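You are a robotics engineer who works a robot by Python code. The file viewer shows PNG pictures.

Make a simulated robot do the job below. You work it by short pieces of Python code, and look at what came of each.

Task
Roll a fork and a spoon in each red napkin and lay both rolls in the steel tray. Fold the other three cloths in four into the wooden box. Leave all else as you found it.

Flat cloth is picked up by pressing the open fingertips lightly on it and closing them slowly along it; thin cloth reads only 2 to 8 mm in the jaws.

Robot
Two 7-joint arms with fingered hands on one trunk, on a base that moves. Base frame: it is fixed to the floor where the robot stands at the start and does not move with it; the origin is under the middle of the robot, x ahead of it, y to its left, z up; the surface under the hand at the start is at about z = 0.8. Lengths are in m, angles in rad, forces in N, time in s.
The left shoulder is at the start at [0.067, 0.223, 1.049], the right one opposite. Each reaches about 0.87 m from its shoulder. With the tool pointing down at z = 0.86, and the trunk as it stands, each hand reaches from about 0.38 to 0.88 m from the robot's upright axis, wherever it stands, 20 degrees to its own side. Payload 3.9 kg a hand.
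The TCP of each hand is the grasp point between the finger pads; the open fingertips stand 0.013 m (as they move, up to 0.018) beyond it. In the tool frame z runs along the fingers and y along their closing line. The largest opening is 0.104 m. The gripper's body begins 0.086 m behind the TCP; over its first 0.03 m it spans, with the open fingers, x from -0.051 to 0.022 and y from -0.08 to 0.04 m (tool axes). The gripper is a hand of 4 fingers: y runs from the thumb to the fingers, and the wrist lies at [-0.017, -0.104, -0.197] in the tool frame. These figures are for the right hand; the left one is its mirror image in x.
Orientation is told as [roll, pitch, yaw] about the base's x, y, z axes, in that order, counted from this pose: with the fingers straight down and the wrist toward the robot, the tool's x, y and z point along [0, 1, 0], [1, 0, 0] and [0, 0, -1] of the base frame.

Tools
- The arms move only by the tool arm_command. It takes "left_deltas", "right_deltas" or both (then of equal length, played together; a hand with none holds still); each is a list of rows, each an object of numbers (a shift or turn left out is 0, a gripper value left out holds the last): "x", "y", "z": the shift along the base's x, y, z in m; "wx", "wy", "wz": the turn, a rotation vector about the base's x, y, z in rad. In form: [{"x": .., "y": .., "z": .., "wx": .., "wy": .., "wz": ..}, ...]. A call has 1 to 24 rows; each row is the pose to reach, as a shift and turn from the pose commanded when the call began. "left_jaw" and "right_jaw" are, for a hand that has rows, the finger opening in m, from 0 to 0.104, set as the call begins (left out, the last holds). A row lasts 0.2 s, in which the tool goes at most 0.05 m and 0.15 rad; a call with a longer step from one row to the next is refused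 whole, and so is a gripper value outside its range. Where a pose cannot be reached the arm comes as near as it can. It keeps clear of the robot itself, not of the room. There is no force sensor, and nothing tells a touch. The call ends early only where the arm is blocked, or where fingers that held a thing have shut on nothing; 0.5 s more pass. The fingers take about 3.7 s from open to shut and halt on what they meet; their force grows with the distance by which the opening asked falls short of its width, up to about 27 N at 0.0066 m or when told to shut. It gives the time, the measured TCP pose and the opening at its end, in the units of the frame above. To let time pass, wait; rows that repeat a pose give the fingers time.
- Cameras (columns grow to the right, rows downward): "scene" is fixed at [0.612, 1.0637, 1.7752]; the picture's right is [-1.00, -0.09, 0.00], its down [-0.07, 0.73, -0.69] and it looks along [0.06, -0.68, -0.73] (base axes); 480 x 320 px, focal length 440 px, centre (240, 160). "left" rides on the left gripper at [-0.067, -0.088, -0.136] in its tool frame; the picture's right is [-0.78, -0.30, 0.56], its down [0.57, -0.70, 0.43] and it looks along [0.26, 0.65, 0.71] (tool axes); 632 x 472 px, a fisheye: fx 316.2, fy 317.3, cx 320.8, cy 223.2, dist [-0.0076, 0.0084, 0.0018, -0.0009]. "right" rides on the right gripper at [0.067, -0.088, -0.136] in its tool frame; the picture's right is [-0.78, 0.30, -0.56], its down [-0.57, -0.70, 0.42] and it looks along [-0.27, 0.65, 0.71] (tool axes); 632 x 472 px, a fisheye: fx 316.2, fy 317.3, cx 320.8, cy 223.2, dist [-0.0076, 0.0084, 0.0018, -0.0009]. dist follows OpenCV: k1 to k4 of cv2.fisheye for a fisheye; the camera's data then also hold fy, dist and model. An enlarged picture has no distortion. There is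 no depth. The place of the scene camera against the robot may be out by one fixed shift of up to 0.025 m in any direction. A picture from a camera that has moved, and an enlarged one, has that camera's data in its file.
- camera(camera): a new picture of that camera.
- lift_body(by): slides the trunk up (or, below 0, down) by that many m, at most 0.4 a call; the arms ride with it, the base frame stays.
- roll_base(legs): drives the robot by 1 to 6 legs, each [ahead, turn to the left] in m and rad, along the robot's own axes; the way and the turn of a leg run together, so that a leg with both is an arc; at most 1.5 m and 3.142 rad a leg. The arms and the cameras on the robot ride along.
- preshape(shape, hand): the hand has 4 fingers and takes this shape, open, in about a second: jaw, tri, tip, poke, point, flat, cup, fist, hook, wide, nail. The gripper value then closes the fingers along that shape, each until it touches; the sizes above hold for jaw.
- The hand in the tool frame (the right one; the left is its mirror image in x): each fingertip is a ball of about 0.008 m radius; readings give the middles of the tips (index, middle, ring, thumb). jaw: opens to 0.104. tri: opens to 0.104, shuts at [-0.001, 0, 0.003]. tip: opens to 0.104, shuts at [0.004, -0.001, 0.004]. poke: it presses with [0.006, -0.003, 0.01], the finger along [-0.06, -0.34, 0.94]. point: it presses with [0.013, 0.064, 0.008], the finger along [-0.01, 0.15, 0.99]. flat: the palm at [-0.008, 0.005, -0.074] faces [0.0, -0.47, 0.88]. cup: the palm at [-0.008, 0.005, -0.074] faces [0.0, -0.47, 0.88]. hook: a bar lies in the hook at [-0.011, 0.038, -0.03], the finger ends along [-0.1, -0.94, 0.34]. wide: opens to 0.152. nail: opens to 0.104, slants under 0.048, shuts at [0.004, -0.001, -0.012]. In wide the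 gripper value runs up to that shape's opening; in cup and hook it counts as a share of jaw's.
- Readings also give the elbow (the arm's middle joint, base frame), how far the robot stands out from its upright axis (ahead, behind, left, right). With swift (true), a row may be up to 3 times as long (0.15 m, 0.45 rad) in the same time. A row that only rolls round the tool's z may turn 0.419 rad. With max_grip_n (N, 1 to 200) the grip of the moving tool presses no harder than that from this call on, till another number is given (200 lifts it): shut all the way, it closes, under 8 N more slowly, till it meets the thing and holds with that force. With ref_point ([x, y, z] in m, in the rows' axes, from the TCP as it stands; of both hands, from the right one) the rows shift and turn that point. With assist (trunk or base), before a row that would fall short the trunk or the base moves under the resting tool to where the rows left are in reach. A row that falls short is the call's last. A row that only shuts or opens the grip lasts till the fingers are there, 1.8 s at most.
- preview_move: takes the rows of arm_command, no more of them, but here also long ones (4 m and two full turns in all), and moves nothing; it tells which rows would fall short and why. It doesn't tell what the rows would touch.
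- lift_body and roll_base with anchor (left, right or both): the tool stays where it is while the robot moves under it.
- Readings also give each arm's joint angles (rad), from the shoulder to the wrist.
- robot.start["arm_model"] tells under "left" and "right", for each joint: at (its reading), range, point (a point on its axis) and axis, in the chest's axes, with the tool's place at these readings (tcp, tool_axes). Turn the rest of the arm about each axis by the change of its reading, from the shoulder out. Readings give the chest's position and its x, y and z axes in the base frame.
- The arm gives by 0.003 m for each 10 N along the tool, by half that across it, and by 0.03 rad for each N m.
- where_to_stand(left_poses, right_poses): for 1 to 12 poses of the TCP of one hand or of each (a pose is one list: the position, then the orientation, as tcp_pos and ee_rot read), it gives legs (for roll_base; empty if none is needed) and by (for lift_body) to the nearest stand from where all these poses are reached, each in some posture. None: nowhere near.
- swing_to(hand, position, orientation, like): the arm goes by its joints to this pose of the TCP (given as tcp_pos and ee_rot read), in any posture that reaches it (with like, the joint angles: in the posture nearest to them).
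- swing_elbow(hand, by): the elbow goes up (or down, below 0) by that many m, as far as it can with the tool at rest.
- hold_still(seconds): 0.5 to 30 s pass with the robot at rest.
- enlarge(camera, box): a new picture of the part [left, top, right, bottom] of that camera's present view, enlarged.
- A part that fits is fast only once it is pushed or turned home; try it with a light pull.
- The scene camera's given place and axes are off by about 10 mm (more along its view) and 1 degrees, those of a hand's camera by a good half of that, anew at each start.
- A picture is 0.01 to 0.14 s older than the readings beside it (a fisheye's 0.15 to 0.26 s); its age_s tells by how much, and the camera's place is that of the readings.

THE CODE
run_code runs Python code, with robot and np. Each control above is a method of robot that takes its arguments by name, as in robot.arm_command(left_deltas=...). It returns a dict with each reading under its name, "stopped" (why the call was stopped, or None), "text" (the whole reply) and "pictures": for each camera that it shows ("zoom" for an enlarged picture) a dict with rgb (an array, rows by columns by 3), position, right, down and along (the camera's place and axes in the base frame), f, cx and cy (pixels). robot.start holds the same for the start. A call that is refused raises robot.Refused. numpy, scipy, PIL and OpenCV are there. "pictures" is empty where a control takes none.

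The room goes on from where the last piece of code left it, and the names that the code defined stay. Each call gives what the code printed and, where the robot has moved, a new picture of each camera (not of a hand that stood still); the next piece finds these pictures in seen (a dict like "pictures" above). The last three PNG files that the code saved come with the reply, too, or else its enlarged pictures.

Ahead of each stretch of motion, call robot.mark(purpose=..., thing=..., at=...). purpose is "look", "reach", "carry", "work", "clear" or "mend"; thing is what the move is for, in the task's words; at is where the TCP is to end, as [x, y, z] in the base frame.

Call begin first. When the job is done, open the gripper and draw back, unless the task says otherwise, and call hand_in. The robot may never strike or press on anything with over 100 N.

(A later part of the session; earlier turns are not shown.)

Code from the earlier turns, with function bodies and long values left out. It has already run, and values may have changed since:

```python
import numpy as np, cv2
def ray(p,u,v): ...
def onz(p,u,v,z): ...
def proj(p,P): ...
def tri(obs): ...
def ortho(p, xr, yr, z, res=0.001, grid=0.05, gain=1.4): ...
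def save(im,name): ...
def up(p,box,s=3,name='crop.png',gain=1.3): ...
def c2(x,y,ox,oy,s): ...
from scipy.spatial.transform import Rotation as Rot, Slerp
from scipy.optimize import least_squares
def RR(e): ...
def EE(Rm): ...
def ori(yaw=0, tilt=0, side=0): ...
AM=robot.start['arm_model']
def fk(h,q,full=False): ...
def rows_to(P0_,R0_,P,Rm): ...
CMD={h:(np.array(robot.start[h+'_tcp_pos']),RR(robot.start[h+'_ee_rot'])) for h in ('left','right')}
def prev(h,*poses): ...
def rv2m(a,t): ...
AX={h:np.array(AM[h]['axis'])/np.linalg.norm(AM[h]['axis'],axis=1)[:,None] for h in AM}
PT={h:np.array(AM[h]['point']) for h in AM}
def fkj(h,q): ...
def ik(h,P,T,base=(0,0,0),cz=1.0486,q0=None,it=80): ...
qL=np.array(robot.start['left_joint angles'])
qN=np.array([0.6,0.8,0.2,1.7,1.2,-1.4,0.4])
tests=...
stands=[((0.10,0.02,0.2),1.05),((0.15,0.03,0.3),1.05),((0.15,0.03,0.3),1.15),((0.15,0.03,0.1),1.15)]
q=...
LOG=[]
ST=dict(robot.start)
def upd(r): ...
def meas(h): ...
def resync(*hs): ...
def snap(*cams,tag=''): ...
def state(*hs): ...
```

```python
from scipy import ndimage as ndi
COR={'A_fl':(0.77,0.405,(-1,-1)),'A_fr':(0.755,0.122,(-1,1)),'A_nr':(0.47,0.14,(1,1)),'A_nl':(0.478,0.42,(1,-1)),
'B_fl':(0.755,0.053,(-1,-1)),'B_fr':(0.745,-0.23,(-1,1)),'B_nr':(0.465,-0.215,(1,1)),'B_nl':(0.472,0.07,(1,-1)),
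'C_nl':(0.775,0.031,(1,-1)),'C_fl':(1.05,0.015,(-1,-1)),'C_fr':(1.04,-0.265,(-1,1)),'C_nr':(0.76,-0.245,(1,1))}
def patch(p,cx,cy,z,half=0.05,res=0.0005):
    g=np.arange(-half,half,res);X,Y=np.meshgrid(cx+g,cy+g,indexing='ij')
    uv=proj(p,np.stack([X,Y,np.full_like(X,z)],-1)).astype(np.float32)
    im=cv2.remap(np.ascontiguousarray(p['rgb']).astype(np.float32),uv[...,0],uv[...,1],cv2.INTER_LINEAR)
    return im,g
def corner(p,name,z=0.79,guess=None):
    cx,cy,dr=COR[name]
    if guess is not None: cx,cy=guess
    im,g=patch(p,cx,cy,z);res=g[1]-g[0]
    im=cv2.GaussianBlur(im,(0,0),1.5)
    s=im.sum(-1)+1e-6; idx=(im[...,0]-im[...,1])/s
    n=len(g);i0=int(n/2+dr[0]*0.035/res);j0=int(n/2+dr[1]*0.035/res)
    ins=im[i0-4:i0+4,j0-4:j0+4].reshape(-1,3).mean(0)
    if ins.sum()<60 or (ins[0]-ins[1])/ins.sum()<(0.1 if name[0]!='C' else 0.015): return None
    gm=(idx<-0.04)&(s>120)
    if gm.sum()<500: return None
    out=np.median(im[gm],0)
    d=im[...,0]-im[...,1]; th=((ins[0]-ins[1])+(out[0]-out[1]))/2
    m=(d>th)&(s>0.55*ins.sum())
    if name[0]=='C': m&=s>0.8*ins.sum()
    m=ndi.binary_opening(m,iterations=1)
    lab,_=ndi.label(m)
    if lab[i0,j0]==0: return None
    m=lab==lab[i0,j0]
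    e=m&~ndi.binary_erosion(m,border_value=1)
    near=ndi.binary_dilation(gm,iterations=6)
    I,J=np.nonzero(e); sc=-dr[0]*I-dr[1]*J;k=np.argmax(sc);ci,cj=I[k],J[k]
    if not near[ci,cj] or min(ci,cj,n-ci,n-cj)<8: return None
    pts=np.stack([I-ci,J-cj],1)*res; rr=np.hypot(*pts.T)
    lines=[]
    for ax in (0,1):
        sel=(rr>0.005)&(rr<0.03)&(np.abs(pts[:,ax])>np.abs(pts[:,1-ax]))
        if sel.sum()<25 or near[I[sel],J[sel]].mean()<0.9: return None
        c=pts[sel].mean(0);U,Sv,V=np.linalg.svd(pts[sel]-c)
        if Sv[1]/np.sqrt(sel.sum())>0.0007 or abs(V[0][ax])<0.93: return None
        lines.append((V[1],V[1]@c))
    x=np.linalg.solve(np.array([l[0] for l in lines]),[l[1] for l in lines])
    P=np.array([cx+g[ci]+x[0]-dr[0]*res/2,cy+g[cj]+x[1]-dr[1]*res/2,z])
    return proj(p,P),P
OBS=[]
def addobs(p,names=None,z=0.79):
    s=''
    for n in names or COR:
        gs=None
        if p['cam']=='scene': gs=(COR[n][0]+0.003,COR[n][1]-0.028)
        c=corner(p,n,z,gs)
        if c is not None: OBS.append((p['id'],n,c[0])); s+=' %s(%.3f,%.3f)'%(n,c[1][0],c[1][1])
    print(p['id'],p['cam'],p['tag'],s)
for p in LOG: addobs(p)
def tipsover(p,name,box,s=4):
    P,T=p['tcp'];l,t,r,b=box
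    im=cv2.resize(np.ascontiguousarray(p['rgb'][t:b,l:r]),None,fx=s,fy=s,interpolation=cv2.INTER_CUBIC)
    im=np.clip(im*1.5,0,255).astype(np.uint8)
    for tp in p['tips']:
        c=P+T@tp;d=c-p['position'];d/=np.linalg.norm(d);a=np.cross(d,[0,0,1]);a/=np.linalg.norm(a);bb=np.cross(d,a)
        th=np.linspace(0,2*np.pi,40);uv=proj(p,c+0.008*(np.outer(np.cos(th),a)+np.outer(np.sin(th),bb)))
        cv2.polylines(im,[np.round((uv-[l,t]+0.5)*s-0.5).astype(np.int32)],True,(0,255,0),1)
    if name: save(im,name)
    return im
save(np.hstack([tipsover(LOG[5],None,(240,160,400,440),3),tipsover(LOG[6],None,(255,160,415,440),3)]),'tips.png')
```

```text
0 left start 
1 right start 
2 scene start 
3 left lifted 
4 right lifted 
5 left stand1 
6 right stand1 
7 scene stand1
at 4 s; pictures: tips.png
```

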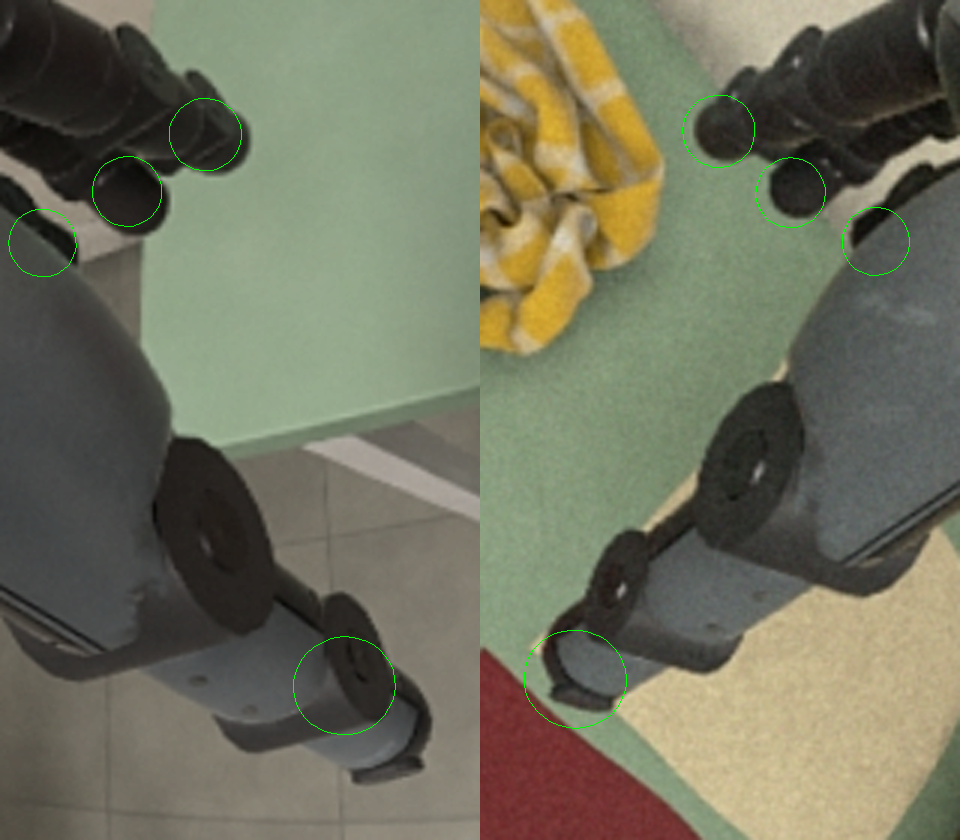

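```python
p=LOG[1]
ims=[]
for n in ('A_fl','A_fr','B_fl','C_nl'):
    im,g=patch(p,*COR[n][:2],0.79); ims.append(im)
    print(n,im[30,30],im[170,170],im[30,170],im[170,30],im.dtype,p['rgb'].dtype)
save(np.hstack(ims).astype(np.uint8),'dbg.png')
```

```text
A_fl [74.1875 40.375  39.25  ] [82.5205 93.5205 76.3887] [60.5195 66.207  53.2266] [72.9785 73.832  61.6133] float32 uint8
A_fr [85.7305 79.9688 67.9688] [81.75  93.625 75.625] [74.335  32.8525 34.7012] [84.9941 97.3633 77.1816] float32 uint8
B_fl [70.9219 30.5391 30.1016] [84.4922 97.9922 77.8516] [85.0781 79.0312 67.4844] [137.3604 124.6396  99.498 ] float32 uint8
C_nl [72.0703 31.5078 31.0352] [ 86.9434 100.0039  79.9121] [57.4902 60.8027 48.5498] [131.4023 122.373   94.7168] float32 uint8
at 4 s; pictures: dbg.png
```

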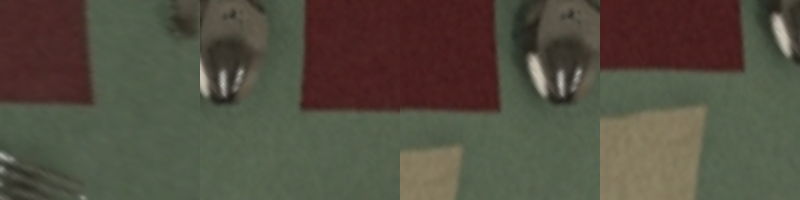

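```python
def corner(p,name,z=0.79,guess=None,why=False):
    cx,cy,dr=COR[name]
    if guess is not None: cx,cy=guess
    im,g=patch(p,cx,cy,z);res=g[1]-g[0]
    im=cv2.GaussianBlur(im,(0,0),1.5)
    s=im.sum(-1)+1e-6; idx=(im[...,0]-im[...,1])/s
    n=len(g);i0=int(n/2+dr[0]*0.035/res);j0=int(n/2+dr[1]*0.035/res)
    ins=im[i0-4:i0+4,j0-4:j0+4].reshape(-1,3).mean(0)
    if ins.sum()<60 or (ins[0]-ins[1])/ins.sum()<(0.1 if name[0]!='C' else 0.012): return 'ins'
    gm=(idx<-0.025)&(s>120)
    if gm.sum()<500: return 'green'
    out=np.median(im[gm],0)
    w=ins-out; d=(im-(ins+out)/2)@w/(w@w)
    m=(d>0)&((idx>0.04) if name[0]!='C' else (idx>-0.02))
    if name[0]=='C': m&=idx<0.1
    m=ndi.binary_opening(m,iterations=1,border_value=1)
    lab,_=ndi.label(m)
    if lab[i0,j0]==0: return 'lab'
    m=lab==lab[i0,j0]
    e=m&~ndi.binary_erosion(m,border_value=1)
    near=ndi.distance_transform_edt(~gm)<10
    I,J=np.nonzero(e)
    if len(I)==0: return 'e'
    sc=-dr[0]*I-dr[1]*J;k=np.argmax(sc);ci,cj=I[k],J[k]
    if not near[ci,cj] or min(ci,cj,n-ci,n-cj)<8: return 'near'
    pts=np.stack([I-ci,J-cj],1)*res; rr=np.hypot(*pts.T)
    lines=[]
    for ax in (0,1):
        sel=(rr>0.005)&(rr<0.03)&(np.abs(pts[:,ax])>np.abs(pts[:,1-ax]))
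        if sel.sum()<25 or near[I[sel],J[sel]].mean()<0.9: return 'sel'
        c=pts[sel].mean(0);U,Sv,V=np.linalg.svd(pts[sel]-c)
        if Sv[1]/np.sqrt(sel.sum())>0.0007 or abs(V[0][ax])<0.93: return 'line'
        lines.append((V[1],V[1]@c))
    x=np.linalg.solve(np.array([l[0] for l in lines]),[l[1] for l in lines])
    P=np.array([cx+g[ci]+x[0]-dr[0]*res/2,cy+g[cj]+x[1]-dr[1]*res/2,z])
    return proj(p,P),P
OBS=[]
def addobs(p,names=None,z=0.79):
    s=''
    for n in names or COR:
        gs=None
        if p['cam']=='scene': gs=(COR[n][0]+0.003,COR[n][1]-0.028)
        c=corner(p,n,z,gs)
        if not isinstance(c,str): OBS.append((p['id'],n,c[0])); s+=' %s(%.3f,%.3f)'%(n,c[1][0],c[1][1])
        elif c!='ins': s+=' [%s %s]'%(n,c)
    print(p['id'],p['cam'],p['tag'],s)
for p in LOG: addobs(p)
```

```text
0 left start  [A_fl near] [A_fr near] [A_nr near] [A_nl near] [B_fl near] [B_nl near]
1 right start  [A_fl near] [A_fr near] [B_fl near] [B_nr near] [B_nl near] [C_nl near] [C_fl near] [C_nr near]
2 scene start  [A_fl near] [A_fr near] [A_nr near] [A_nl near] [B_fl near] [B_fr near] [B_nr near] [B_nl near] [C_nl near] [C_fl near] [C_fr near] [C_nr near]
3 left lifted  [A_fl near] [A_fr near] [A_nr near] [A_nl near] [B_fl near] [B_fr near] [B_nl near] [C_nl near] [C_fl near]
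4 right lifted  [A_fl near] [A_fr near] [A_nr near] [B_fl near] [B_fr near] [B_nr near] [B_nl near] [C_nl near] [C_fl near] [C_nr near]
5 left stand1  [A_fl near] [A_fr near] [A_nl near]
6 right stand1  [A_fl near] [A_fr near] [A_nr near] [B_fl near] [C_fr near] [C_nr near]
7 scene stand1  [A_fl near] [A_fr near] [A_nr near] [A_nl near] [B_fl near] [B_fr near] [B_nr near] [B_nl near] [C_nl near] [C_fl near] [C_fr near] [C_nr near]
at 4 s; pictures: none, as the robot has not moved
```

```python
import inspect
_bo=ndi.binary_opening
class _N: pass
def _open(m,iterations=1,border_value=0): return cv2.morphologyEx(m.astype(np.uint8),cv2.MORPH_OPEN,np.ones((3,3),np.uint8))>0
ndi.binary_opening=_open
OBS=[]
for p in LOG: addobs(p)
ndi.binary_opening_orig=_bo
```

```text
0 left start  [A_fl sel] [A_fr sel] A_nr(0.464,0.140) A_nl(0.476,0.431) [B_fl near] [B_nl near]
1 right start  A_fl(0.772,0.402) A_fr(0.760,0.122) B_fl(0.761,0.053) [B_nr near] B_nl(0.475,0.072) C_nl(0.778,0.034) C_fl(1.051,0.016) [C_nr near]
2 scene start  [A_fl near] [A_fr near] [A_nr near] [A_nl near] [B_fl near] [B_fr near] [B_nr near] [B_nl near] [C_nl near] [C_fl near] [C_fr near] [C_nr near]
3 left lifted  [A_fl sel] [A_fr sel] A_nr(0.462,0.142) A_nl(0.474,0.430) [B_fl sel] [B_fr near] B_nl(0.462,0.073) [C_nl near] [C_fl sel]
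4 right lifted  A_fl(0.773,0.401) A_fr(0.760,0.121) A_nr(0.475,0.139) B_fl(0.761,0.052) [B_fr near] [B_nr near] B_nl(0.476,0.071) C_nl(0.778,0.033) C_fl(1.050,0.015) [C_nr sel]
5 left stand1  [A_fl sel] [A_fr near] A_nl(0.475,0.423)
6 right stand1  A_fl(0.774,0.405) A_fr(0.761,0.122) A_nr(0.474,0.140) B_fl(0.762,0.052) [C_fr sel] C_nr(0.764,-0.244)
7 scene stand1  [A_fl near] [A_fr near] [A_nr near] [A_nl near] [B_fl near] [B_fr near] [B_nr near] [B_nl near] [C_nl near] [C_fl near] [C_fr near] [C_nr near]
at 4 s; pictures: none, as the robot has not moved
```

```python
def corner(p,name,z=0.79,guess=None):
    cx,cy,dr=COR[name]
    if guess is not None: cx,cy=guess
    im,g=patch(p,cx,cy,z,half=0.06);res=g[1]-g[0]
    im=cv2.GaussianBlur(im,(0,0),1.5)
    s=im.sum(-1)+1e-6; idx=(im[...,0]-im[...,1])/s
    n=len(g);i0=int(n/2+dr[0]*0.04/res);j0=int(n/2+dr[1]*0.04/res)
    ins=im[i0-4:i0+4,j0-4:j0+4].reshape(-1,3).mean(0)
    if ins.sum()<60 or (ins[0]-ins[1])/ins.sum()<(0.07 if name[0]!='C' else 0.012): return 'ins'
    gm=(idx<-0.015)&(s>120)
    if gm.sum()<500: return 'green'
    out=np.median(im[gm],0)
    if name[0]!='C':
        d=im[...,0]-im[...,1]; m=d>((ins[0]-ins[1])+(out[0]-out[1]))/2
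        m&=s<1.15*out.sum()
        m&=im[...,1]<(ins[1]*0.3+out[1]*0.7)
    else:
        w=ins-out; m=((im-(ins+out)/2)@w>0)&(idx<0.1)
    m=_open(m)
    lab,_=ndi.label(m)
    if lab[i0,j0]==0: return 'lab'
    m=lab==lab[i0,j0]
    e=m&~ndi.binary_erosion(m,border_value=1)
    near=ndi.distance_transform_edt(~gm)<16
    I,J=np.nonzero(e)
    if len(I)==0: return 'e'
    sc=-dr[0]*I-dr[1]*J;k=np.argmax(sc);ci,cj=I[k],J[k]
    if not near[ci,cj] or min(ci,cj,n-ci,n-cj)<8: return 'near'
    pts=np.stack([I-ci,J-cj],1)*res; rr=np.hypot(*pts.T)
    lines=[]
    for ax in (0,1):
        sel=(rr>0.005)&(rr<0.03)&(np.abs(pts[:,ax])>np.abs(pts[:,1-ax]))
        if sel.sum()<25 or near[I[sel],J[sel]].mean()<0.9: return 'sel'
        c=pts[sel].mean(0);U,Sv,V=np.linalg.svd(pts[sel]-c)
        if Sv[1]/np.sqrt(sel.sum())>0.0008 or abs(V[0][ax])<0.93: return 'line'
        lines.append((V[1],V[1]@c))
    x=np.linalg.solve(np.array([l[0] for l in lines]),[l[1] for l in lines])
    P=np.array([cx+g[ci]+x[0]-dr[0]*res/2,cy+g[cj]+x[1]-dr[1]*res/2,z])
    return proj(p,P),P
OBS=[]
for p in LOG: addobs(p)
up(LOG[5],(260,130,400,430),4,'a.png',2.0)
up(LOG[6],(260,130,400,430),4,'b.png',2.0)
```

```text
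0 left start  A_fl(0.767,0.412) A_fr(0.751,0.127) A_nr(0.465,0.140) A_nl(0.478,0.430) [B_fl sel] [B_nl sel]
1 right start  A_fl(0.772,0.401) A_fr(0.760,0.122) B_fl(0.761,0.053) [B_nr sel] B_nl(0.475,0.072) C_nl(0.778,0.034) C_fl(1.051,0.016) [C_nr sel]
2 scene start  A_fl(0.778,0.377) [A_fr near] [A_nr near] [A_nl near] [B_fl sel] [B_fr near] [B_nr near] [B_nl near] [C_nl sel] C_fl(1.069,-0.024) [C_fr sel] [C_nr sel]
3 left lifted  A_fl(0.763,0.412) A_fr(0.748,0.128) A_nr(0.463,0.142) A_nl(0.475,0.430) [B_fl sel] B_fr(0.734,-0.223) B_nl(0.462,0.072) C_nl(0.766,0.038) C_fl(1.033,0.026)
4 right lifted  A_fl(0.772,0.400) A_fr(0.760,0.121) A_nr(0.476,0.140) B_fl(0.761,0.052) [B_fr sel] [B_nr sel] B_nl(0.476,0.071) C_nl(0.778,0.033) C_fl(1.050,0.015) [C_nr sel]
5 left stand1  A_fl(0.763,0.406) A_fr(0.749,0.121) A_nl(0.475,0.423)
6 right stand1  A_fl(0.775,0.405) A_fr(0.761,0.122) A_nr(0.475,0.141) B_fl(0.762,0.052) C_fr(1.044,-0.262) C_nr(0.763,-0.245)
7 scene stand1  A_fl(0.779,0.377) [A_fr sel] [A_nr near] A_nl(0.489,0.396) [B_fl sel] [B_fr near] [B_nr near] [B_nl near] [C_nl sel] [C_fl sel] [C_fr sel] [C_nr sel]
at 4 s; pictures: a.png, b.png
```

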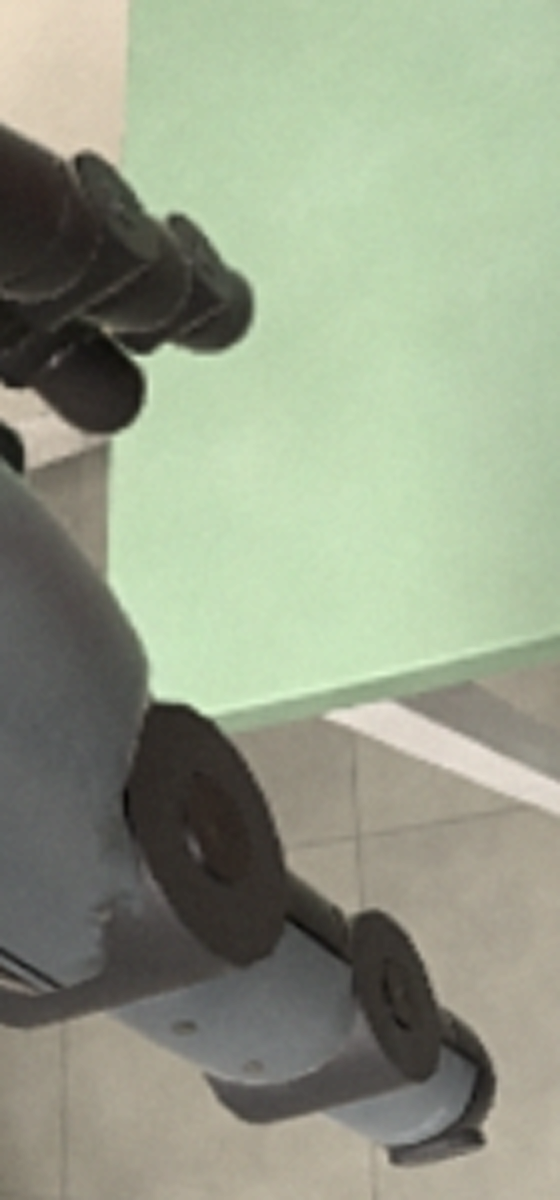

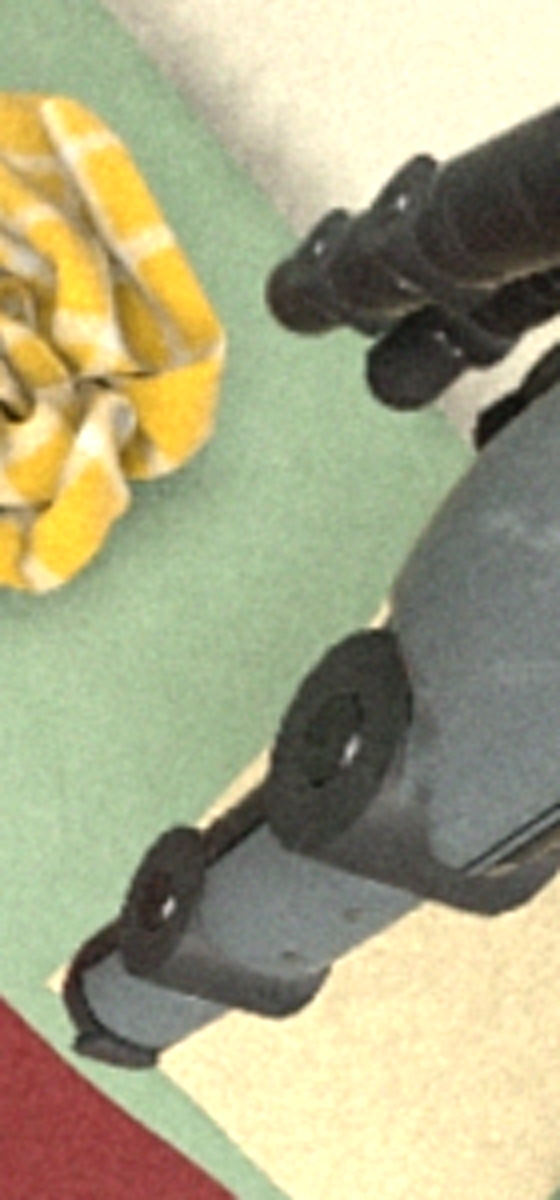

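```python
def zoom(cam,box,tag='',log=True):
    r=robot.enlarge(camera=cam,box=[int(b) for b in box]);p=r['pictures']['zoom'];p['cam']=cam;p['tag']=tag;p['zoom']=True
    if cam!='scene': p['tcp']=meas(cam);p['tips']=np.array(ST[cam+'_fingertips'])
    p['base']=ST['robot x, y, heading']
    if log: p['id']=len(LOG);LOG.append(p)
    return p
OBS=[o for o in OBS if LOG[o[0]]['cam']!='scene']
for box in ([195,140,330,240],[205,68,330,150],[125,60,245,140]):
    p=zoom('scene',box,'z'); addobs(p); print({k:v for k,v in p.items() if k in('f','cx','cy')},p['rgb'].shape)
TIPOBS=[(5,0,c2(212,310,260,130,4)),(5,1,c2(104,391,260,130,4)),(5,3,c2(440,1098,260,130,4)),
        (6,0,c2(305,293,260,130,4)),(6,1,c2(406,369,260,130,4)),(6,3,c2(118,1000,260,130,4))]
CAL={c:np.zeros(6) for c in('left','right','scene')}
def fix(p,cal=None,ex=None):
    c=(cal or CAL)[p['cam']];q=dict(p)
    T=np.eye(3) if p['cam']=='scene' else p['tcp'][1]
    M=Rot.from_rotvec(T@c[3:]).as_matrix(); pos=np.array(p['position'])+T@c[:3]
    if ex is not None: M=Rot.from_rotvec(ex[3:]).as_matrix()@M; pos=pos+ex[:3]
    q['position']=pos
    for k in('right','down','along'): q[k]=M@np.array(p[k])
    return q
def BA(verbose=True):
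    global CAL,ZT,CORP,EX
    names=sorted({o[1] for o in OBS});views=sorted({o[0] for o in OBS if LOG[o[0]]['cam']!='scene'})
    def un(x):
        cal={'left':x[0:6],'right':x[6:12],'scene':x[12:18]};z=x[18]
        pts={n:np.r_[x[19+2*i:21+2*i],z] for i,n in enumerate(names)};k=19+2*len(names)
        ex={v:x[k+6*i:k+6*i+6] for i,v in enumerate(views)};return cal,z,pts,ex
    def f(x):
        cal,z,pts,ex=un(x);r=[];cache={}
        for i,n,uv in OBS:
            if i not in cache: cache[i]=fix(LOG[i],cal,ex.get(i))
            q=cache[i]; r+=list((proj(q,pts[n])-uv)/q['f']/0.002)
        for i,k,uv in TIPOBS:
            q=fix(LOG[i],cal);P,T=LOG[i]['tcp'];r+=list((proj(q,P+T@LOG[i]['tips'][k])-uv)/q['f']/0.004)
        for c,(a,b) in (('left',(.007,.011)),('right',(.007,.011)),('scene',(.02,.02))): r+=list(cal[c][:3]/a)+list(cal[c][3:]/b)
        for v in views: r+=list(ex[v][:3]/0.002)+list(ex[v][3:]/0.003)
        return np.array(r)
    x0=np.r_[np.zeros(18),0.79,np.ravel([COR[n][:2] for n in names]),np.zeros(6*len(views))]
    s=least_squares(f,x0,loss='soft_l1',f_scale=2,x_scale=0.01)
    CAL,ZT,CORP,EX=un(s.x);C=np.linalg.inv(s.jac.T@s.jac)
    if verbose:
        print('z',ZT,'+-',np.sqrt(C[18,18]),'rms',np.sqrt(np.mean(s.fun**2)))
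        for c in CAL: print(c,CAL[c])
        print({n:np.round(v[:2],4).tolist() for n,v in CORP.items()})
        for v in views: print(v,LOG[v]['cam'],EX[v])
        print('tip res',s.fun[2*len(OBS):2*len(OBS)+2*len(TIPOBS)])
BA()
```

```text
8 scene z  A_fl(0.778,0.378) A_fr(0.766,0.089) A_nr(0.474,0.108) A_nl(0.487,0.398)
{'f': 1406.7, 'cx': 168.0, 'cy': 64.0} (320, 480, 3)
9 scene z  [B_fl sel] B_fr(0.754,-0.275) B_nr(0.462,-0.254) B_nl(0.474,0.037) C_nl(0.783,-0.004) C_nr(0.770,-0.283)
{'f': 1688.1, 'cx': 134.4, 'cy': 355.8} (320, 480, 3)
10 scene z  [B_fl sel] C_nl(0.783,-0.004) C_fl(1.066,-0.024) C_fr(1.053,-0.302) C_nr(0.770,-0.283)
{'f': 1758.4, 'cx': 460.0, 'cy': 400.0} (320, 480, 3)
z 0.7917276915929525 +- 0.002814117364083019 rms 0.3545115210504737
left [ 0.0074  0.0092  0.0053 -0.0068 -0.0085  0.0093]
right [-0.0002 -0.0038 -0.0024  0.0004  0.0119 -0.0013]
scene [ 0.008   0.0147 -0.0112  0.0061  0.0085 -0.006 ]
{'A_fl': [0.7706, 0.4112], 'A_fr': [0.7563, 0.1275], 'A_nl': [0.4847, 0.4309], 'A_nr': [0.4707, 0.1457], 'B_fl': [0.7571, 0.0579], 'B_fr': [0.7431, -0.2268], 'B_nl': [0.4704, 0.0761], 'B_nr': [0.4566, -0.2062], 'C_fl': [1.0465, 0.0209], 'C_fr': [1.0339, -0.2498], 'C_nl': [0.7741, 0.0384], 'C_nr': [0.7581, -0.2337]}
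0 left [-0.0009 -0.0011 -0.0002 -0.0009 -0.0002 -0.0003]
1 right [-0.0002  0.0003 -0.0002  0.0001  0.0004 -0.0004]
3 left [-0.0005 -0.0007  0.0008 -0.0008 -0.0006  0.0009]
4 right [-0.0005 -0.0001  0.0008  0.0002  0.0002 -0.0001]
5 left [ 0.0014  0.0007 -0.0002  0.0008 -0.0006  0.0002]
6 right [ 0.0007  0.0008 -0.0008  0.0009 -0.0008 -0.0001]
tip res [ 1.1943  0.1293  0.4474 -0.0359 -1.4982  0.0339  0.194  -0.5926 -1.0657  0.2308  0.6192  0.3663]
at 4 s; pictures: 026_zoom.png, 027_zoom.png, 028_zoom.png
```

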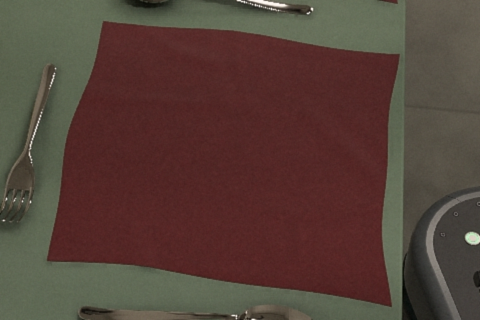

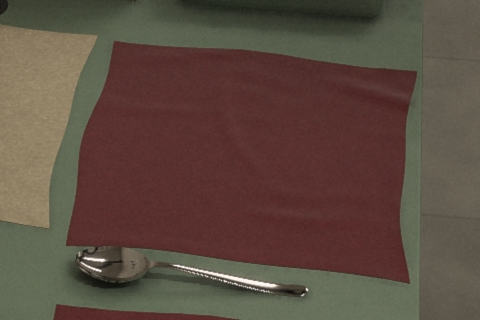

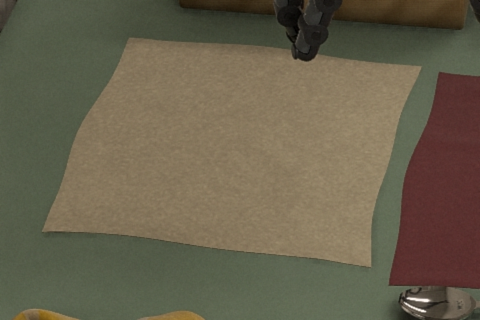

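```python
def F(p): return fix(p,ex=EX.get(p.get('id')))
zs=zoom('scene',[165,215,300,285],'cutlery2',log=True)
zl=zoom('left',[385,85,515,215],'cutlery2',log=True)
zr=zoom('right',[0,120,130,250],'cutlery2',log=True)
save(np.hstack([ortho(F(p),(0.52,0.85),(0.42,0.56),0.80,res=0.0005,grid=0.02) for p in (zs,zl,zr)]),'c2.png')
save(np.hstack([ortho(F(p),(0.52,0.85),(0.04,0.16),0.80,res=0.0005,grid=0.02) for p in (LOG[9],LOG[1],LOG[6],LOG[0])]),'s1.png')
save(np.vstack([ortho(F(p),(0.75,0.85),(0.16,0.44),0.80,res=0.0005,grid=0.02) for p in (LOG[8],LOG[1],LOG[6],LOG[0])]),'f1.png')
```

```text
at 4 s; pictures: c2.png, s1.png, f1.png
```

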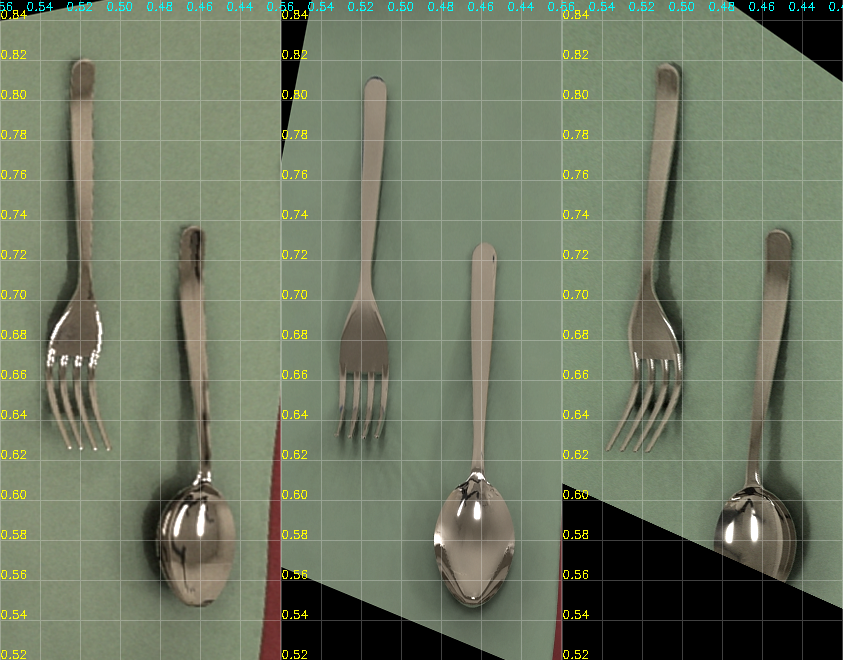

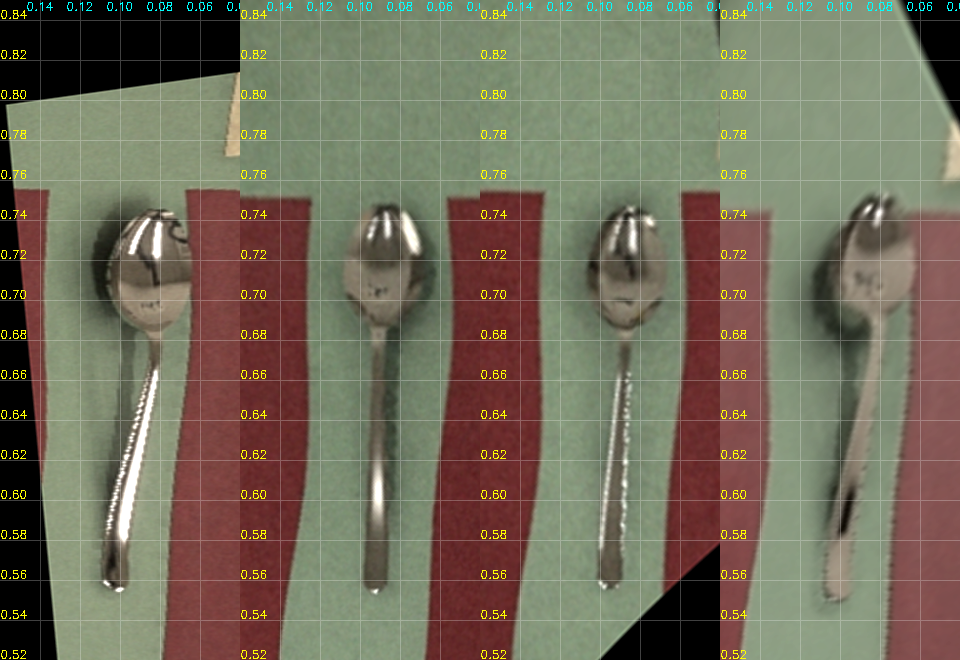

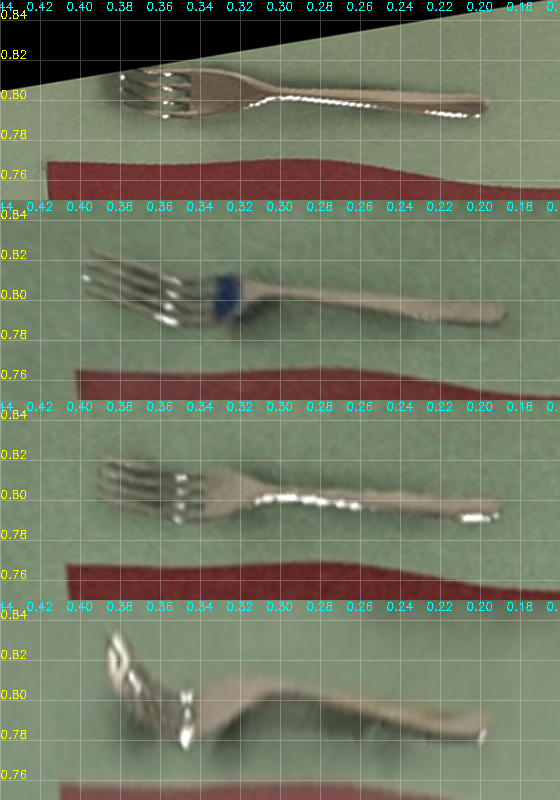

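```python
def base(): return tuple(ST['robot x, y, heading'])
def cz(): return ST['chest position'][2]
def qnow(h): return np.array(ST[h+'_joint angles'])
def dense(start,wps,blend=0.02):
    # returns dense positions, rotations for polyline start->wps with rounded corners
    Ps=[np.array(start[0],float)]+[np.array(w[0],float) for w in wps];Rs=[start[1]]+[w[1] for w in wps]
    segs=[max(np.linalg.norm(Ps[i+1]-Ps[i]),np.linalg.norm(Rot.from_matrix(Rs[i+1]@Rs[i].T).as_rotvec())/3,1e-5) for i in range(len(wps))]
    return Ps,Rs,segs
def plan(paths,v=0.2,n=None,ease=True,blend=0.25,wmax=0.14):
    # paths: {hand:[(P,R),...]} equal counts; shared timing
    K=len(next(iter(paths.values())));D={h:dense(CMD[h],w) for h,w in paths.items()}
    vs=np.broadcast_to(np.array(v,float),(K,))
    dur=np.array([max(max(np.linalg.norm(D[h][0][i+1]-D[h][0][i])/min(vs[i],0.23),np.linalg.norm(Rot.from_matrix(D[h][1][i+1]@D[h][1][i].T).as_rotvec())/(wmax*5),1e-4) for h in D) for i in range(K)])
    T=np.r_[0,np.cumsum(dur)];N=n or max(1,int(np.ceil(T[-1]/0.2))+(1 if ease and T[-1]>0.3 else 0))
    if ease and N>=3:
        w=np.ones(N);w[0]=w[-1]=0.5;ts=np.cumsum(w)/w.sum()*T[-1]
    else: ts=np.arange(1,N+1)/N*T[-1]
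    ts=np.clip(ts,0,T[-1]);out={}
    for h in D:
        Ps,Rs,_=D[h];Ps=np.array(Ps);sl=Slerp(T,Rot.from_matrix(Rs));o=[]
        for t in ts:
            b=min(blend*0.5,t,T[-1]-t);tt=np.clip(t+np.linspace(-b,b,9),0,T[-1])
            o.append((np.array([np.interp(tt,T,Ps[:,k]).mean() for k in range(3)]),sl(t).as_matrix()))
        out[h]=o
    return out
def send(poses,jaw=None,grip=None,check=True,**kw):
    jaw=jaw or {};N=len(next(iter(poses.values())));r=None
    if check:
        idx=sorted(set(np.linspace(0,N-1,min(N,24)).round().astype(int)))
        t=robot.preview_move(**{h+'_deltas':[rows_to(*CMD[h],*poses[h][i]) for i in idx] for h in poses})['text']
        if 'short' in t: print('PREVIEW:',t); raise RuntimeError('out of reach')
    for a in range(0,N,24):
        args={h+'_deltas':[rows_to(*CMD[h],*p) for p in poses[h][a:a+24]] for h in poses}
        if a==0:
            for h,j in jaw.items(): args[h+'_jaw']=float(j)
            if grip is not None: args['max_grip_n']=grip
        r=upd(robot.arm_command(**args,**kw))
        for h in poses: CMD[h]=poses[h][a:a+24][-1]
        if r['stopped']:
            print('STOPPED',r['stopped'],r['text']);resync(*poses.keys());raise RuntimeError('stopped')
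    return r
def go(left=None,right=None,v=0.2,n=None,lj=None,rj=None,grip=None,ease=True,blend=0.25,check=True,**kw):
    paths={h:(w if isinstance(w,list) else [w]) for h,w in(('left',left),('right',right)) if w is not None}
    jaw={h:j for h,j in(('left',lj),('right',rj)) if j is not None}
    return send(plan(paths,v,n,ease,blend),jaw,grip,check,**kw)
def V(*a): return np.array(a,float)
def follow(h,poses,q=None,b=None,z=None):
    q=qnow(h) if q is None else q
    for P,T in poses:
        q,e,m,el=ik(h,P,T,b or base(),z or cz(),q); print(h,np.round(P,3),'e%.3f m%.2f'%(e,m),np.round(q,2),'elb',np.round(el,2))
    return q
qr=follow('right',[(V(0.66,0.09,0.91),ori(88))],qN)
follow('right',[(V(0.66,0.09,0.80),ori(88)),(V(0.66,-0.08,0.81),ori(0)),(V(0.8,0.29,0.8),ori(0))],qr)
follow('left',[(V(0.63,0.46,0.9),ori(-90)),(V(0.63,0.46,0.8),ori(-90)),(V(0.67,0.28,0.8),ori(0)),(V(0.72,0.52,0.8),ori(90))])
Rb=rv2m((0,0,1),base()[2])
for s in np.linspace(0,1,9):
    P,T=fk('right',qnow('right')*(1-s)+qr*s);print(Rb@P+[*base()[:2],cz()],Rb@T[:,2])
```

```text
right [0.66 0.09 0.91] e0.000 m0.49 [ 0.7   0.92 -0.65  2.02  1.37 -1.21 -0.25] elb [ 0.5  -0.31  1.03]
right [0.66 0.09 0.8 ] e0.000 m0.61 [ 0.62  0.88 -0.82  1.9   1.25 -1.01 -0.35] elb [ 0.48 -0.31  1.01]
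right [ 0.66 -0.08  0.81] e0.000 m0.25 [ 0.06  0.95 -0.57  2.27  0.19 -1.4   1.22] elb [ 0.36 -0.38  0.97]
right [0.8  0.29 0.8 ] e0.000 m0.37 [ 1.27 -0.03 -1.3   0.6   0.64 -1.11  1.41] elb [ 0.49 -0.    1.06]
left [0.63 0.46 0.9 ] e0.000 m0.37 [ 1.05  0.97 -0.81  1.14  1.96 -1.64 -1.5 ] elb [0.3  0.49 1.11]
left [0.63 0.46 0.8 ] e0.000 m0.46 [ 0.96  0.83 -0.83  0.97  1.86 -1.55 -1.66] elb [0.31 0.47 1.07]
left [0.67 0.28 0.8 ] e0.000 m0.66 [ 0.69  0.83 -1.01  1.85  0.52 -1.05  0.9 ] elb [0.26 0.47 1.01]
left [0.72 0.52 0.8 ] e0.000 m0.44 [ 0.93  0.48 -0.8   0.91  0.34 -1.57  1.76] elb [0.36 0.39 1.02]
[0.7328 0.1447 1.1139] [-0.0022 -0.0069 -1.    ]
[0.6404 0.2352 1.1343] [-0.3881  0.4747 -0.79  ]
[0.5837 0.2778 1.2216] [-0.6266  0.7534 -0.1996]
[0.6066 0.2708 1.3179] [-0.4349  0.7719  0.4638]
[0.6981 0.233  1.3533] [0.1425 0.6139 0.7765]
[0.7984 0.1889 1.2921] [0.7419 0.418  0.5243]
[0.839  0.1533 1.1557] [ 0.9546  0.2697 -0.1264]
[0.7864 0.1247 1.0071] [ 0.6364  0.1547 -0.7557]
[0.66 0.09 0.91] [ 0.  0. -1.]
at 4 s; pictures: none, as the robot has not moved
```

```python
robot.mark(purpose='reach',thing='spoon between the red napkins',at=[0.658,0.09,0.805])
upd(robot.preshape(shape='tri',hand='right')); upd(robot.preshape(shape='tri',hand='left'))
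Pr=V(0.658,0.09,0.91)
r=upd(robot.swing_to(hand='right',position=Pr.tolist(),orientation=EE(ori(87)).tolist(),like=qr.tolist()))
print(r['text']); CMD['right']=(Pr,ori(87))
s=snap('right',tag='hover sp1'); addobs(s['right']); state()
```

```text
time: 10.1
left_tcp_pos: [0.3945, 0.5601, 1.0428]
left_ee_rot: [-0.005, 0.009, 0.298]
left_finger_gap: 0.1036
left_shape: tri
left_fingertips: [[-0.0122, 0.0588, 0.0035], [0.0111, 0.0602, 0.0039], [0.0303, -0.0068, -0.0534], [0.0002, -0.06, 0.0013]]
left_joint angles: [-0.127, 0.949, 0.681, 2.347, 1.162, -1.744, 0.3]
left_elbow: [0.045, 0.4851, 0.995]
right_tcp_pos: [0.6582, 0.0909, 0.9102]
right_ee_rot: [-0.002, 0.002, 1.52]
right_finger_gap: 0.1038
right_shape: tri
right_fingertips: [[0.0118, 0.0593, 0.0032], [-0.0109, 0.0594, 0.0047], [-0.0302, -0.0071, -0.0538], [0.0002, -0.0596, 0.0008]]
right_joint angles: [0.686, 0.93, -0.632, 2.037, 1.356, -1.216, -0.234]
right_elbow: [0.492, -0.31, 1.0328]
trunk travel left (down, up): [-0.602, 0.338]
robot x, y, heading: [0.1259, 0.0146, 0.294]
stands out: [0.59, 0.24, 0.54, 0.5]
chest position: [0.1236, 0.0184, 1.1487]
chest axes: [[0.9559, 0.2937, -0.0002], [-0.2937, 0.9559, -0.0001], [0.0001, 0.0002, 1.0]]
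14 right hover sp1  [A_fl near] [A_fr sel] A_nr(0.469,0.156) A_nl(0.483,0.440) [B_fl sel] B_nl(0.470,0.086) [C_nl lab]
t 10.1 stopped None base [0.1259, 0.0146, 0.294] chest z 1.1487
left pos [0.3945, 0.5601, 1.0428] err [-0.0001  0.0008 -0.0003] rot [-0.005, 0.009, 0.298] gap 0.1036 q [-0.127, 0.949, 0.681, 2.347, 1.162, -1.744, 0.3] elb [0.045, 0.4851, 0.995]
   tips [[-0.0122, 0.0588, 0.0035], [0.0111, 0.0602, 0.0039], [0.0303, -0.0068, -0.0534], [0.0002, -0.06, 0.0013]]
right pos [0.6582, 0.0909, 0.9102] err [0.0002 0.0009 0.0002] rot [-0.002, 0.002, 1.52] gap 0.1038 q [0.686, 0.93, -0.632, 2.037, 1.356, -1.216, -0.234] elb [0.492, -0.31, 1.0328]
   tips [[0.0118, 0.0593, 0.0032], [-0.0109, 0.0594, 0.0047], [-0.0302, -0.0071, -0.0538], [0.0002, -0.0596, 0.0008]]
at 10 s; pictures: scene, right
```

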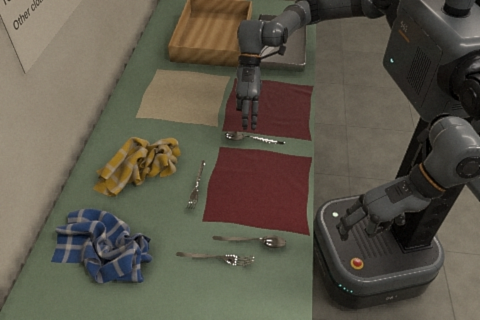

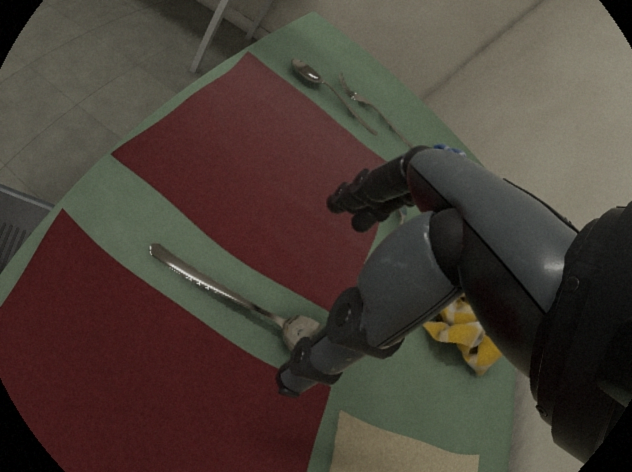

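```python
robot.mark(purpose='reach',thing='both spoons',at=[0.636,0.4615,0.805])
go(left=[(V(0.62,0.465,0.93),ori(-80)),(V(0.636,0.4615,0.835),ori(-91.5))],right=[(V(0.658,0.09,0.86),ori(87)),(V(0.658,0.09,0.835),ori(87))],lj=0.024,rj=0.024,v=[0.2,0.12])
s=snap('left','right',tag='pre sp'); addobs(s['right']); addobs(s['left']); state()
BA()
```

```text
16 right pre sp  A_fl(0.771,0.430) A_nr(0.467,0.156) A_nl(0.481,0.443) B_fl(0.760,0.068) B_nl(0.469,0.086)
15 left pre sp  A_nr(0.457,0.134) A_nl(0.472,0.430) [B_nr near] B_nl(0.458,0.062) [C_nl sel] [C_fr near] [C_nr near]
t 14.2 stopped None base [0.1259, 0.0146, 0.294] chest z 1.1487
left pos [0.6358, 0.4621, 0.8345] err [-0.0002  0.0006 -0.0005] rot [-0.004, -0.002, -1.599] gap 0.0232 q [0.89, 0.649, -0.389, 0.967, 1.485, -1.798, -1.614] elb [0.324, 0.446, 1.037]
   tips [[-0.0086, 0.02, 0.0036], [0.0108, 0.0199, 0.0038], [0.0303, -0.0068, -0.0534], [0.0001, -0.021, 0.0026]]
right pos [0.6579, 0.0904, 0.8344] err [-0.0001  0.0004 -0.0006] rot [-0.002, 0.002, 1.52] gap 0.0252 q [0.593, 0.881, -0.721, 1.967, 1.25, -1.101, -0.312] elb [0.4758, -0.309, 1.006]
   tips [[0.0087, 0.0201, 0.004], [-0.0114, 0.0199, 0.003], [-0.0302, -0.0071, -0.0538], [-0.0003, -0.0214, 0.0031]]
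z 0.7973018428225495 +- 0.0016101205742698557 rms 0.47857193291509764
left [ 0.0069  0.0087  0.0046 -0.007  -0.0085  0.0084]
right [ 0.001  -0.0044 -0.004   0.0028  0.0113  0.0016]
scene [ 0.0062  0.0062 -0.0163  0.0059  0.0089 -0.0077]
{'A_fl': [0.7656, 0.4095], 'A_fr': [0.7513, 0.129], 'A_nl': [0.4829, 0.4289], 'A_nr': [0.468, 0.1479], 'B_fl': [0.7522, 0.0598], 'B_fr': [0.7376, -0.221], 'B_nl': [0.4687, 0.079], 'B_nr': [0.4541, -0.2009], 'C_fl': [1.0375, 0.0232], 'C_fr': [1.0248, -0.2448], 'C_nl': [0.7687, 0.0408], 'C_nr': [0.7523, -0.229]}
0 left [-0.001  -0.0016  0.0006 -0.0007 -0.0015 -0.002 ]
1 right [-0.0011  0.0021  0.0001  0.001   0.0007  0.0008]
3 left [-0.0005 -0.0012  0.0007 -0.0008 -0.0013 -0.0008]
4 right [-0.0012  0.0015  0.0007  0.0012  0.0011  0.0011]
5 left [ 0.0015 -0.0007 -0.     -0.0001 -0.0006 -0.0007]
6 right [-0.0004  0.0015 -0.001   0.0011  0.0004  0.0003]
14 right [ 0.0012 -0.0015 -0.0001 -0.0002 -0.0007 -0.001 ]
15 left [ 0.0005  0.0015 -0.0002  0.0019 -0.0003  0.0054]
16 right [ 0.001  -0.0016 -0.0006  0.0008 -0.0011 -0.0025]
tip res [ 1.1327  0.4704  0.4876  0.1985 -2.0579 -0.481   0.2451 -0.269  -1.1626  0.3657  1.3707 -0.5704]
at 14 s; pictures: scene, right, left
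```

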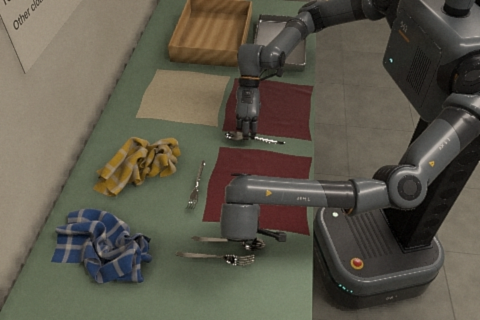

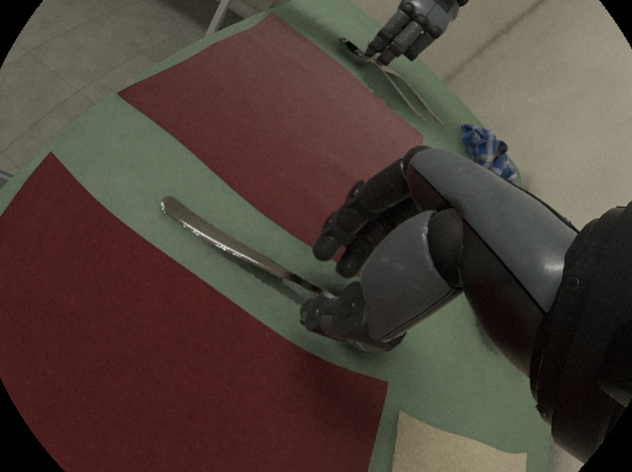

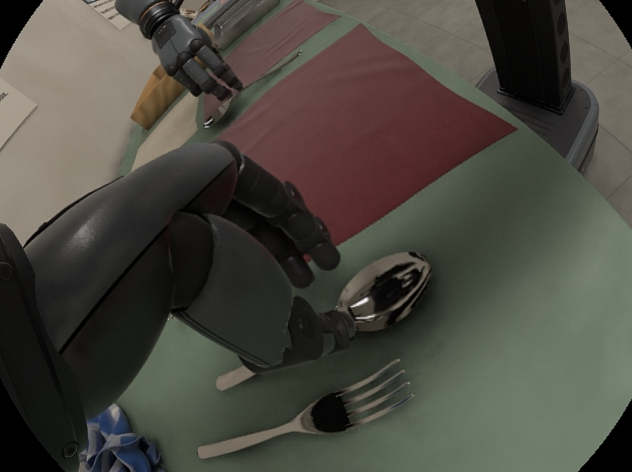

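```python
def withtips(p,xr,yr,z,res=0.0005,grid=0.02,hands=('left','right'),q=None):
    im=ortho(q or F(p),xr,yr,z,res=res,grid=grid)
    for h in hands:
        P,T=meas(h)
        for tp in ST[h+'_fingertips']:
            c=P+T@np.array(tp)
            if c[2]<P[2]+0.03: cv2.circle(im,(int((yr[1]-c[1])/res),int((xr[1]-c[0])/res)),int(0.008/res),(0,255,0),1)
    return im
save(np.hstack([withtips(LOG[15],(0.52,0.76),(0.40,0.54),0.81,q=fix(LOG[15])),withtips(LOG[12],(0.52,0.76),(0.40,0.54),0.81),withtips(LOG[16],(0.53,0.77),(0.03,0.15),0.81,q=fix(LOG[16])),withtips(LOG[1],(0.53,0.77),(0.03,0.15),0.81)]),'a.png')
save(np.hstack([tipsover(fix(LOG[15]),None,(260,200,400,380),4),tipsover(fix(LOG[16]),None,(260,200,400,380),4)]),'tips.png')
```

```text
at 14 s; pictures: a.png, tips.png
```

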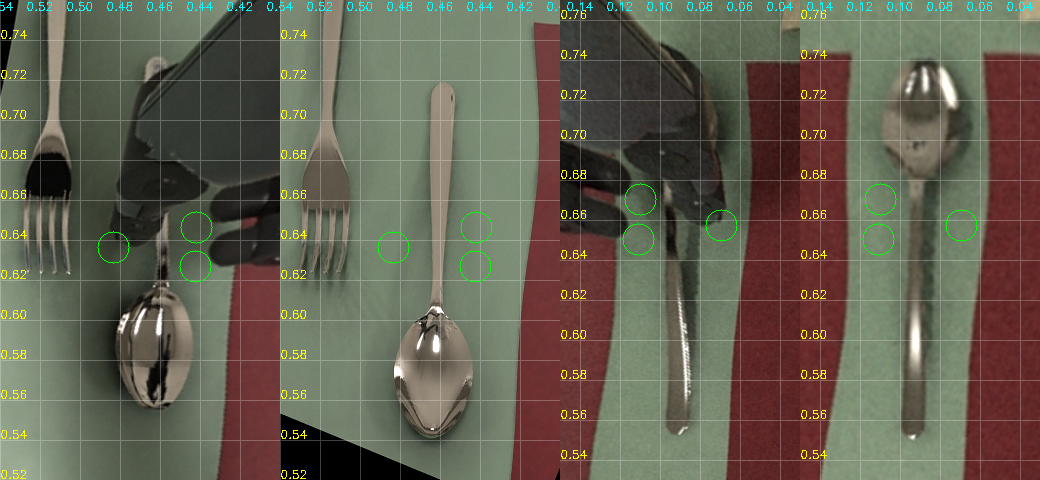

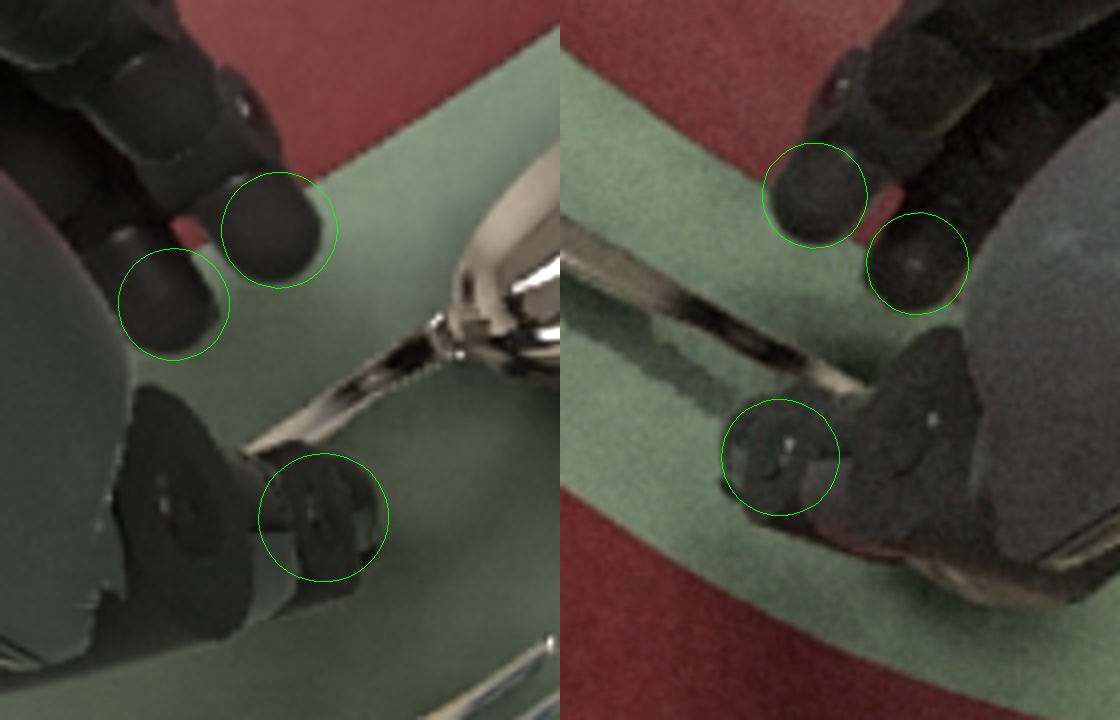

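```python
go(left=(V(0.642,0.4605,0.809),ori(-91.5)),right=(V(0.655,0.0935,0.809),ori(88)),v=0.06)
state()
s=snap('left','right',tag='down sp')
go(left=CMD['left'],right=CMD['right'],n=2,lj=0,rj=0,grip=8)
state()
s2=snap('left','right',tag='closed sp')
def crops(ps,box=(240,160,440,400),s=2.5,gain=1.6):
    l,t,r,b=box
    return np.hstack([np.clip(cv2.resize(np.ascontiguousarray(p['rgb'][t:b,l:r]),None,fx=s,fy=s,interpolation=cv2.INTER_CUBIC)*gain,0,255).astype(np.uint8) for p in ps])
save(np.vstack([crops([s['left'],s['right']]),crops([s2['left'],s2['right']])]),'a.png')
```

```text
t 15.7 stopped None base [0.1259, 0.0146, 0.294] chest z 1.1492
left pos [0.6413, 0.4612, 0.8119] err [-0.0007  0.0007  0.0029] rot [-0.001, 0.002, -1.597] gap 0.0236 q [0.922, 0.606, -0.419, 0.85, 1.456, -1.756, -1.684] elb [0.3361, 0.435, 1.0381]
   tips [[-0.0086, 0.02, 0.0036], [0.0108, 0.0199, 0.0038], [0.0303, -0.0068, -0.0534], [0.0001, -0.021, 0.0026]]
right pos [0.6551, 0.0936, 0.8113] err [0.0001 0.0001 0.0023] rot [-0.003, 0.001, 1.537] gap 0.0254 q [0.579, 0.853, -0.754, 1.929, 1.227, -1.07, -0.351] elb [0.4741, -0.304, 0.998]
   tips [[0.0087, 0.0201, 0.004], [-0.0114, 0.0199, 0.003], [-0.0302, -0.0071, -0.0538], [-0.0003, -0.0214, 0.0031]]
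t 17.9 stopped None base [0.1259, 0.0146, 0.294] chest z 1.1491
left pos [0.6421, 0.4617, 0.8139] err [0.0001 0.0012 0.0049] rot [0.0, 0.007, -1.595] gap 0.0002 q [0.922, 0.607, -0.419, 0.857, 1.454, -1.756, -1.681] elb [0.3349, 0.4361, 1.0388]
   tips [[-0.0067, 0.0068, 0.0033], [0.0116, 0.0078, 0.0043], [0.0303, -0.0064, -0.0621], [0.0007, -0.0106, 0.0027]]
right pos [0.6546, 0.0936, 0.8108] err [-0.0004  0.0001  0.0018] rot [-0.003, 0.0, 1.539] gap 0.0 q [0.578, 0.853, -0.754, 1.929, 1.229, -1.066, -0.353] elb [0.473, -0.3039, 0.9981]
   tips [[0.0072, 0.0041, 0.0026], [-0.0111, 0.0035, 0.0024], [-0.0298, -0.0064, -0.0612], [-0.0003, -0.007, 0.0027]]
at 18 s; pictures: scene, right, left, a.png
```

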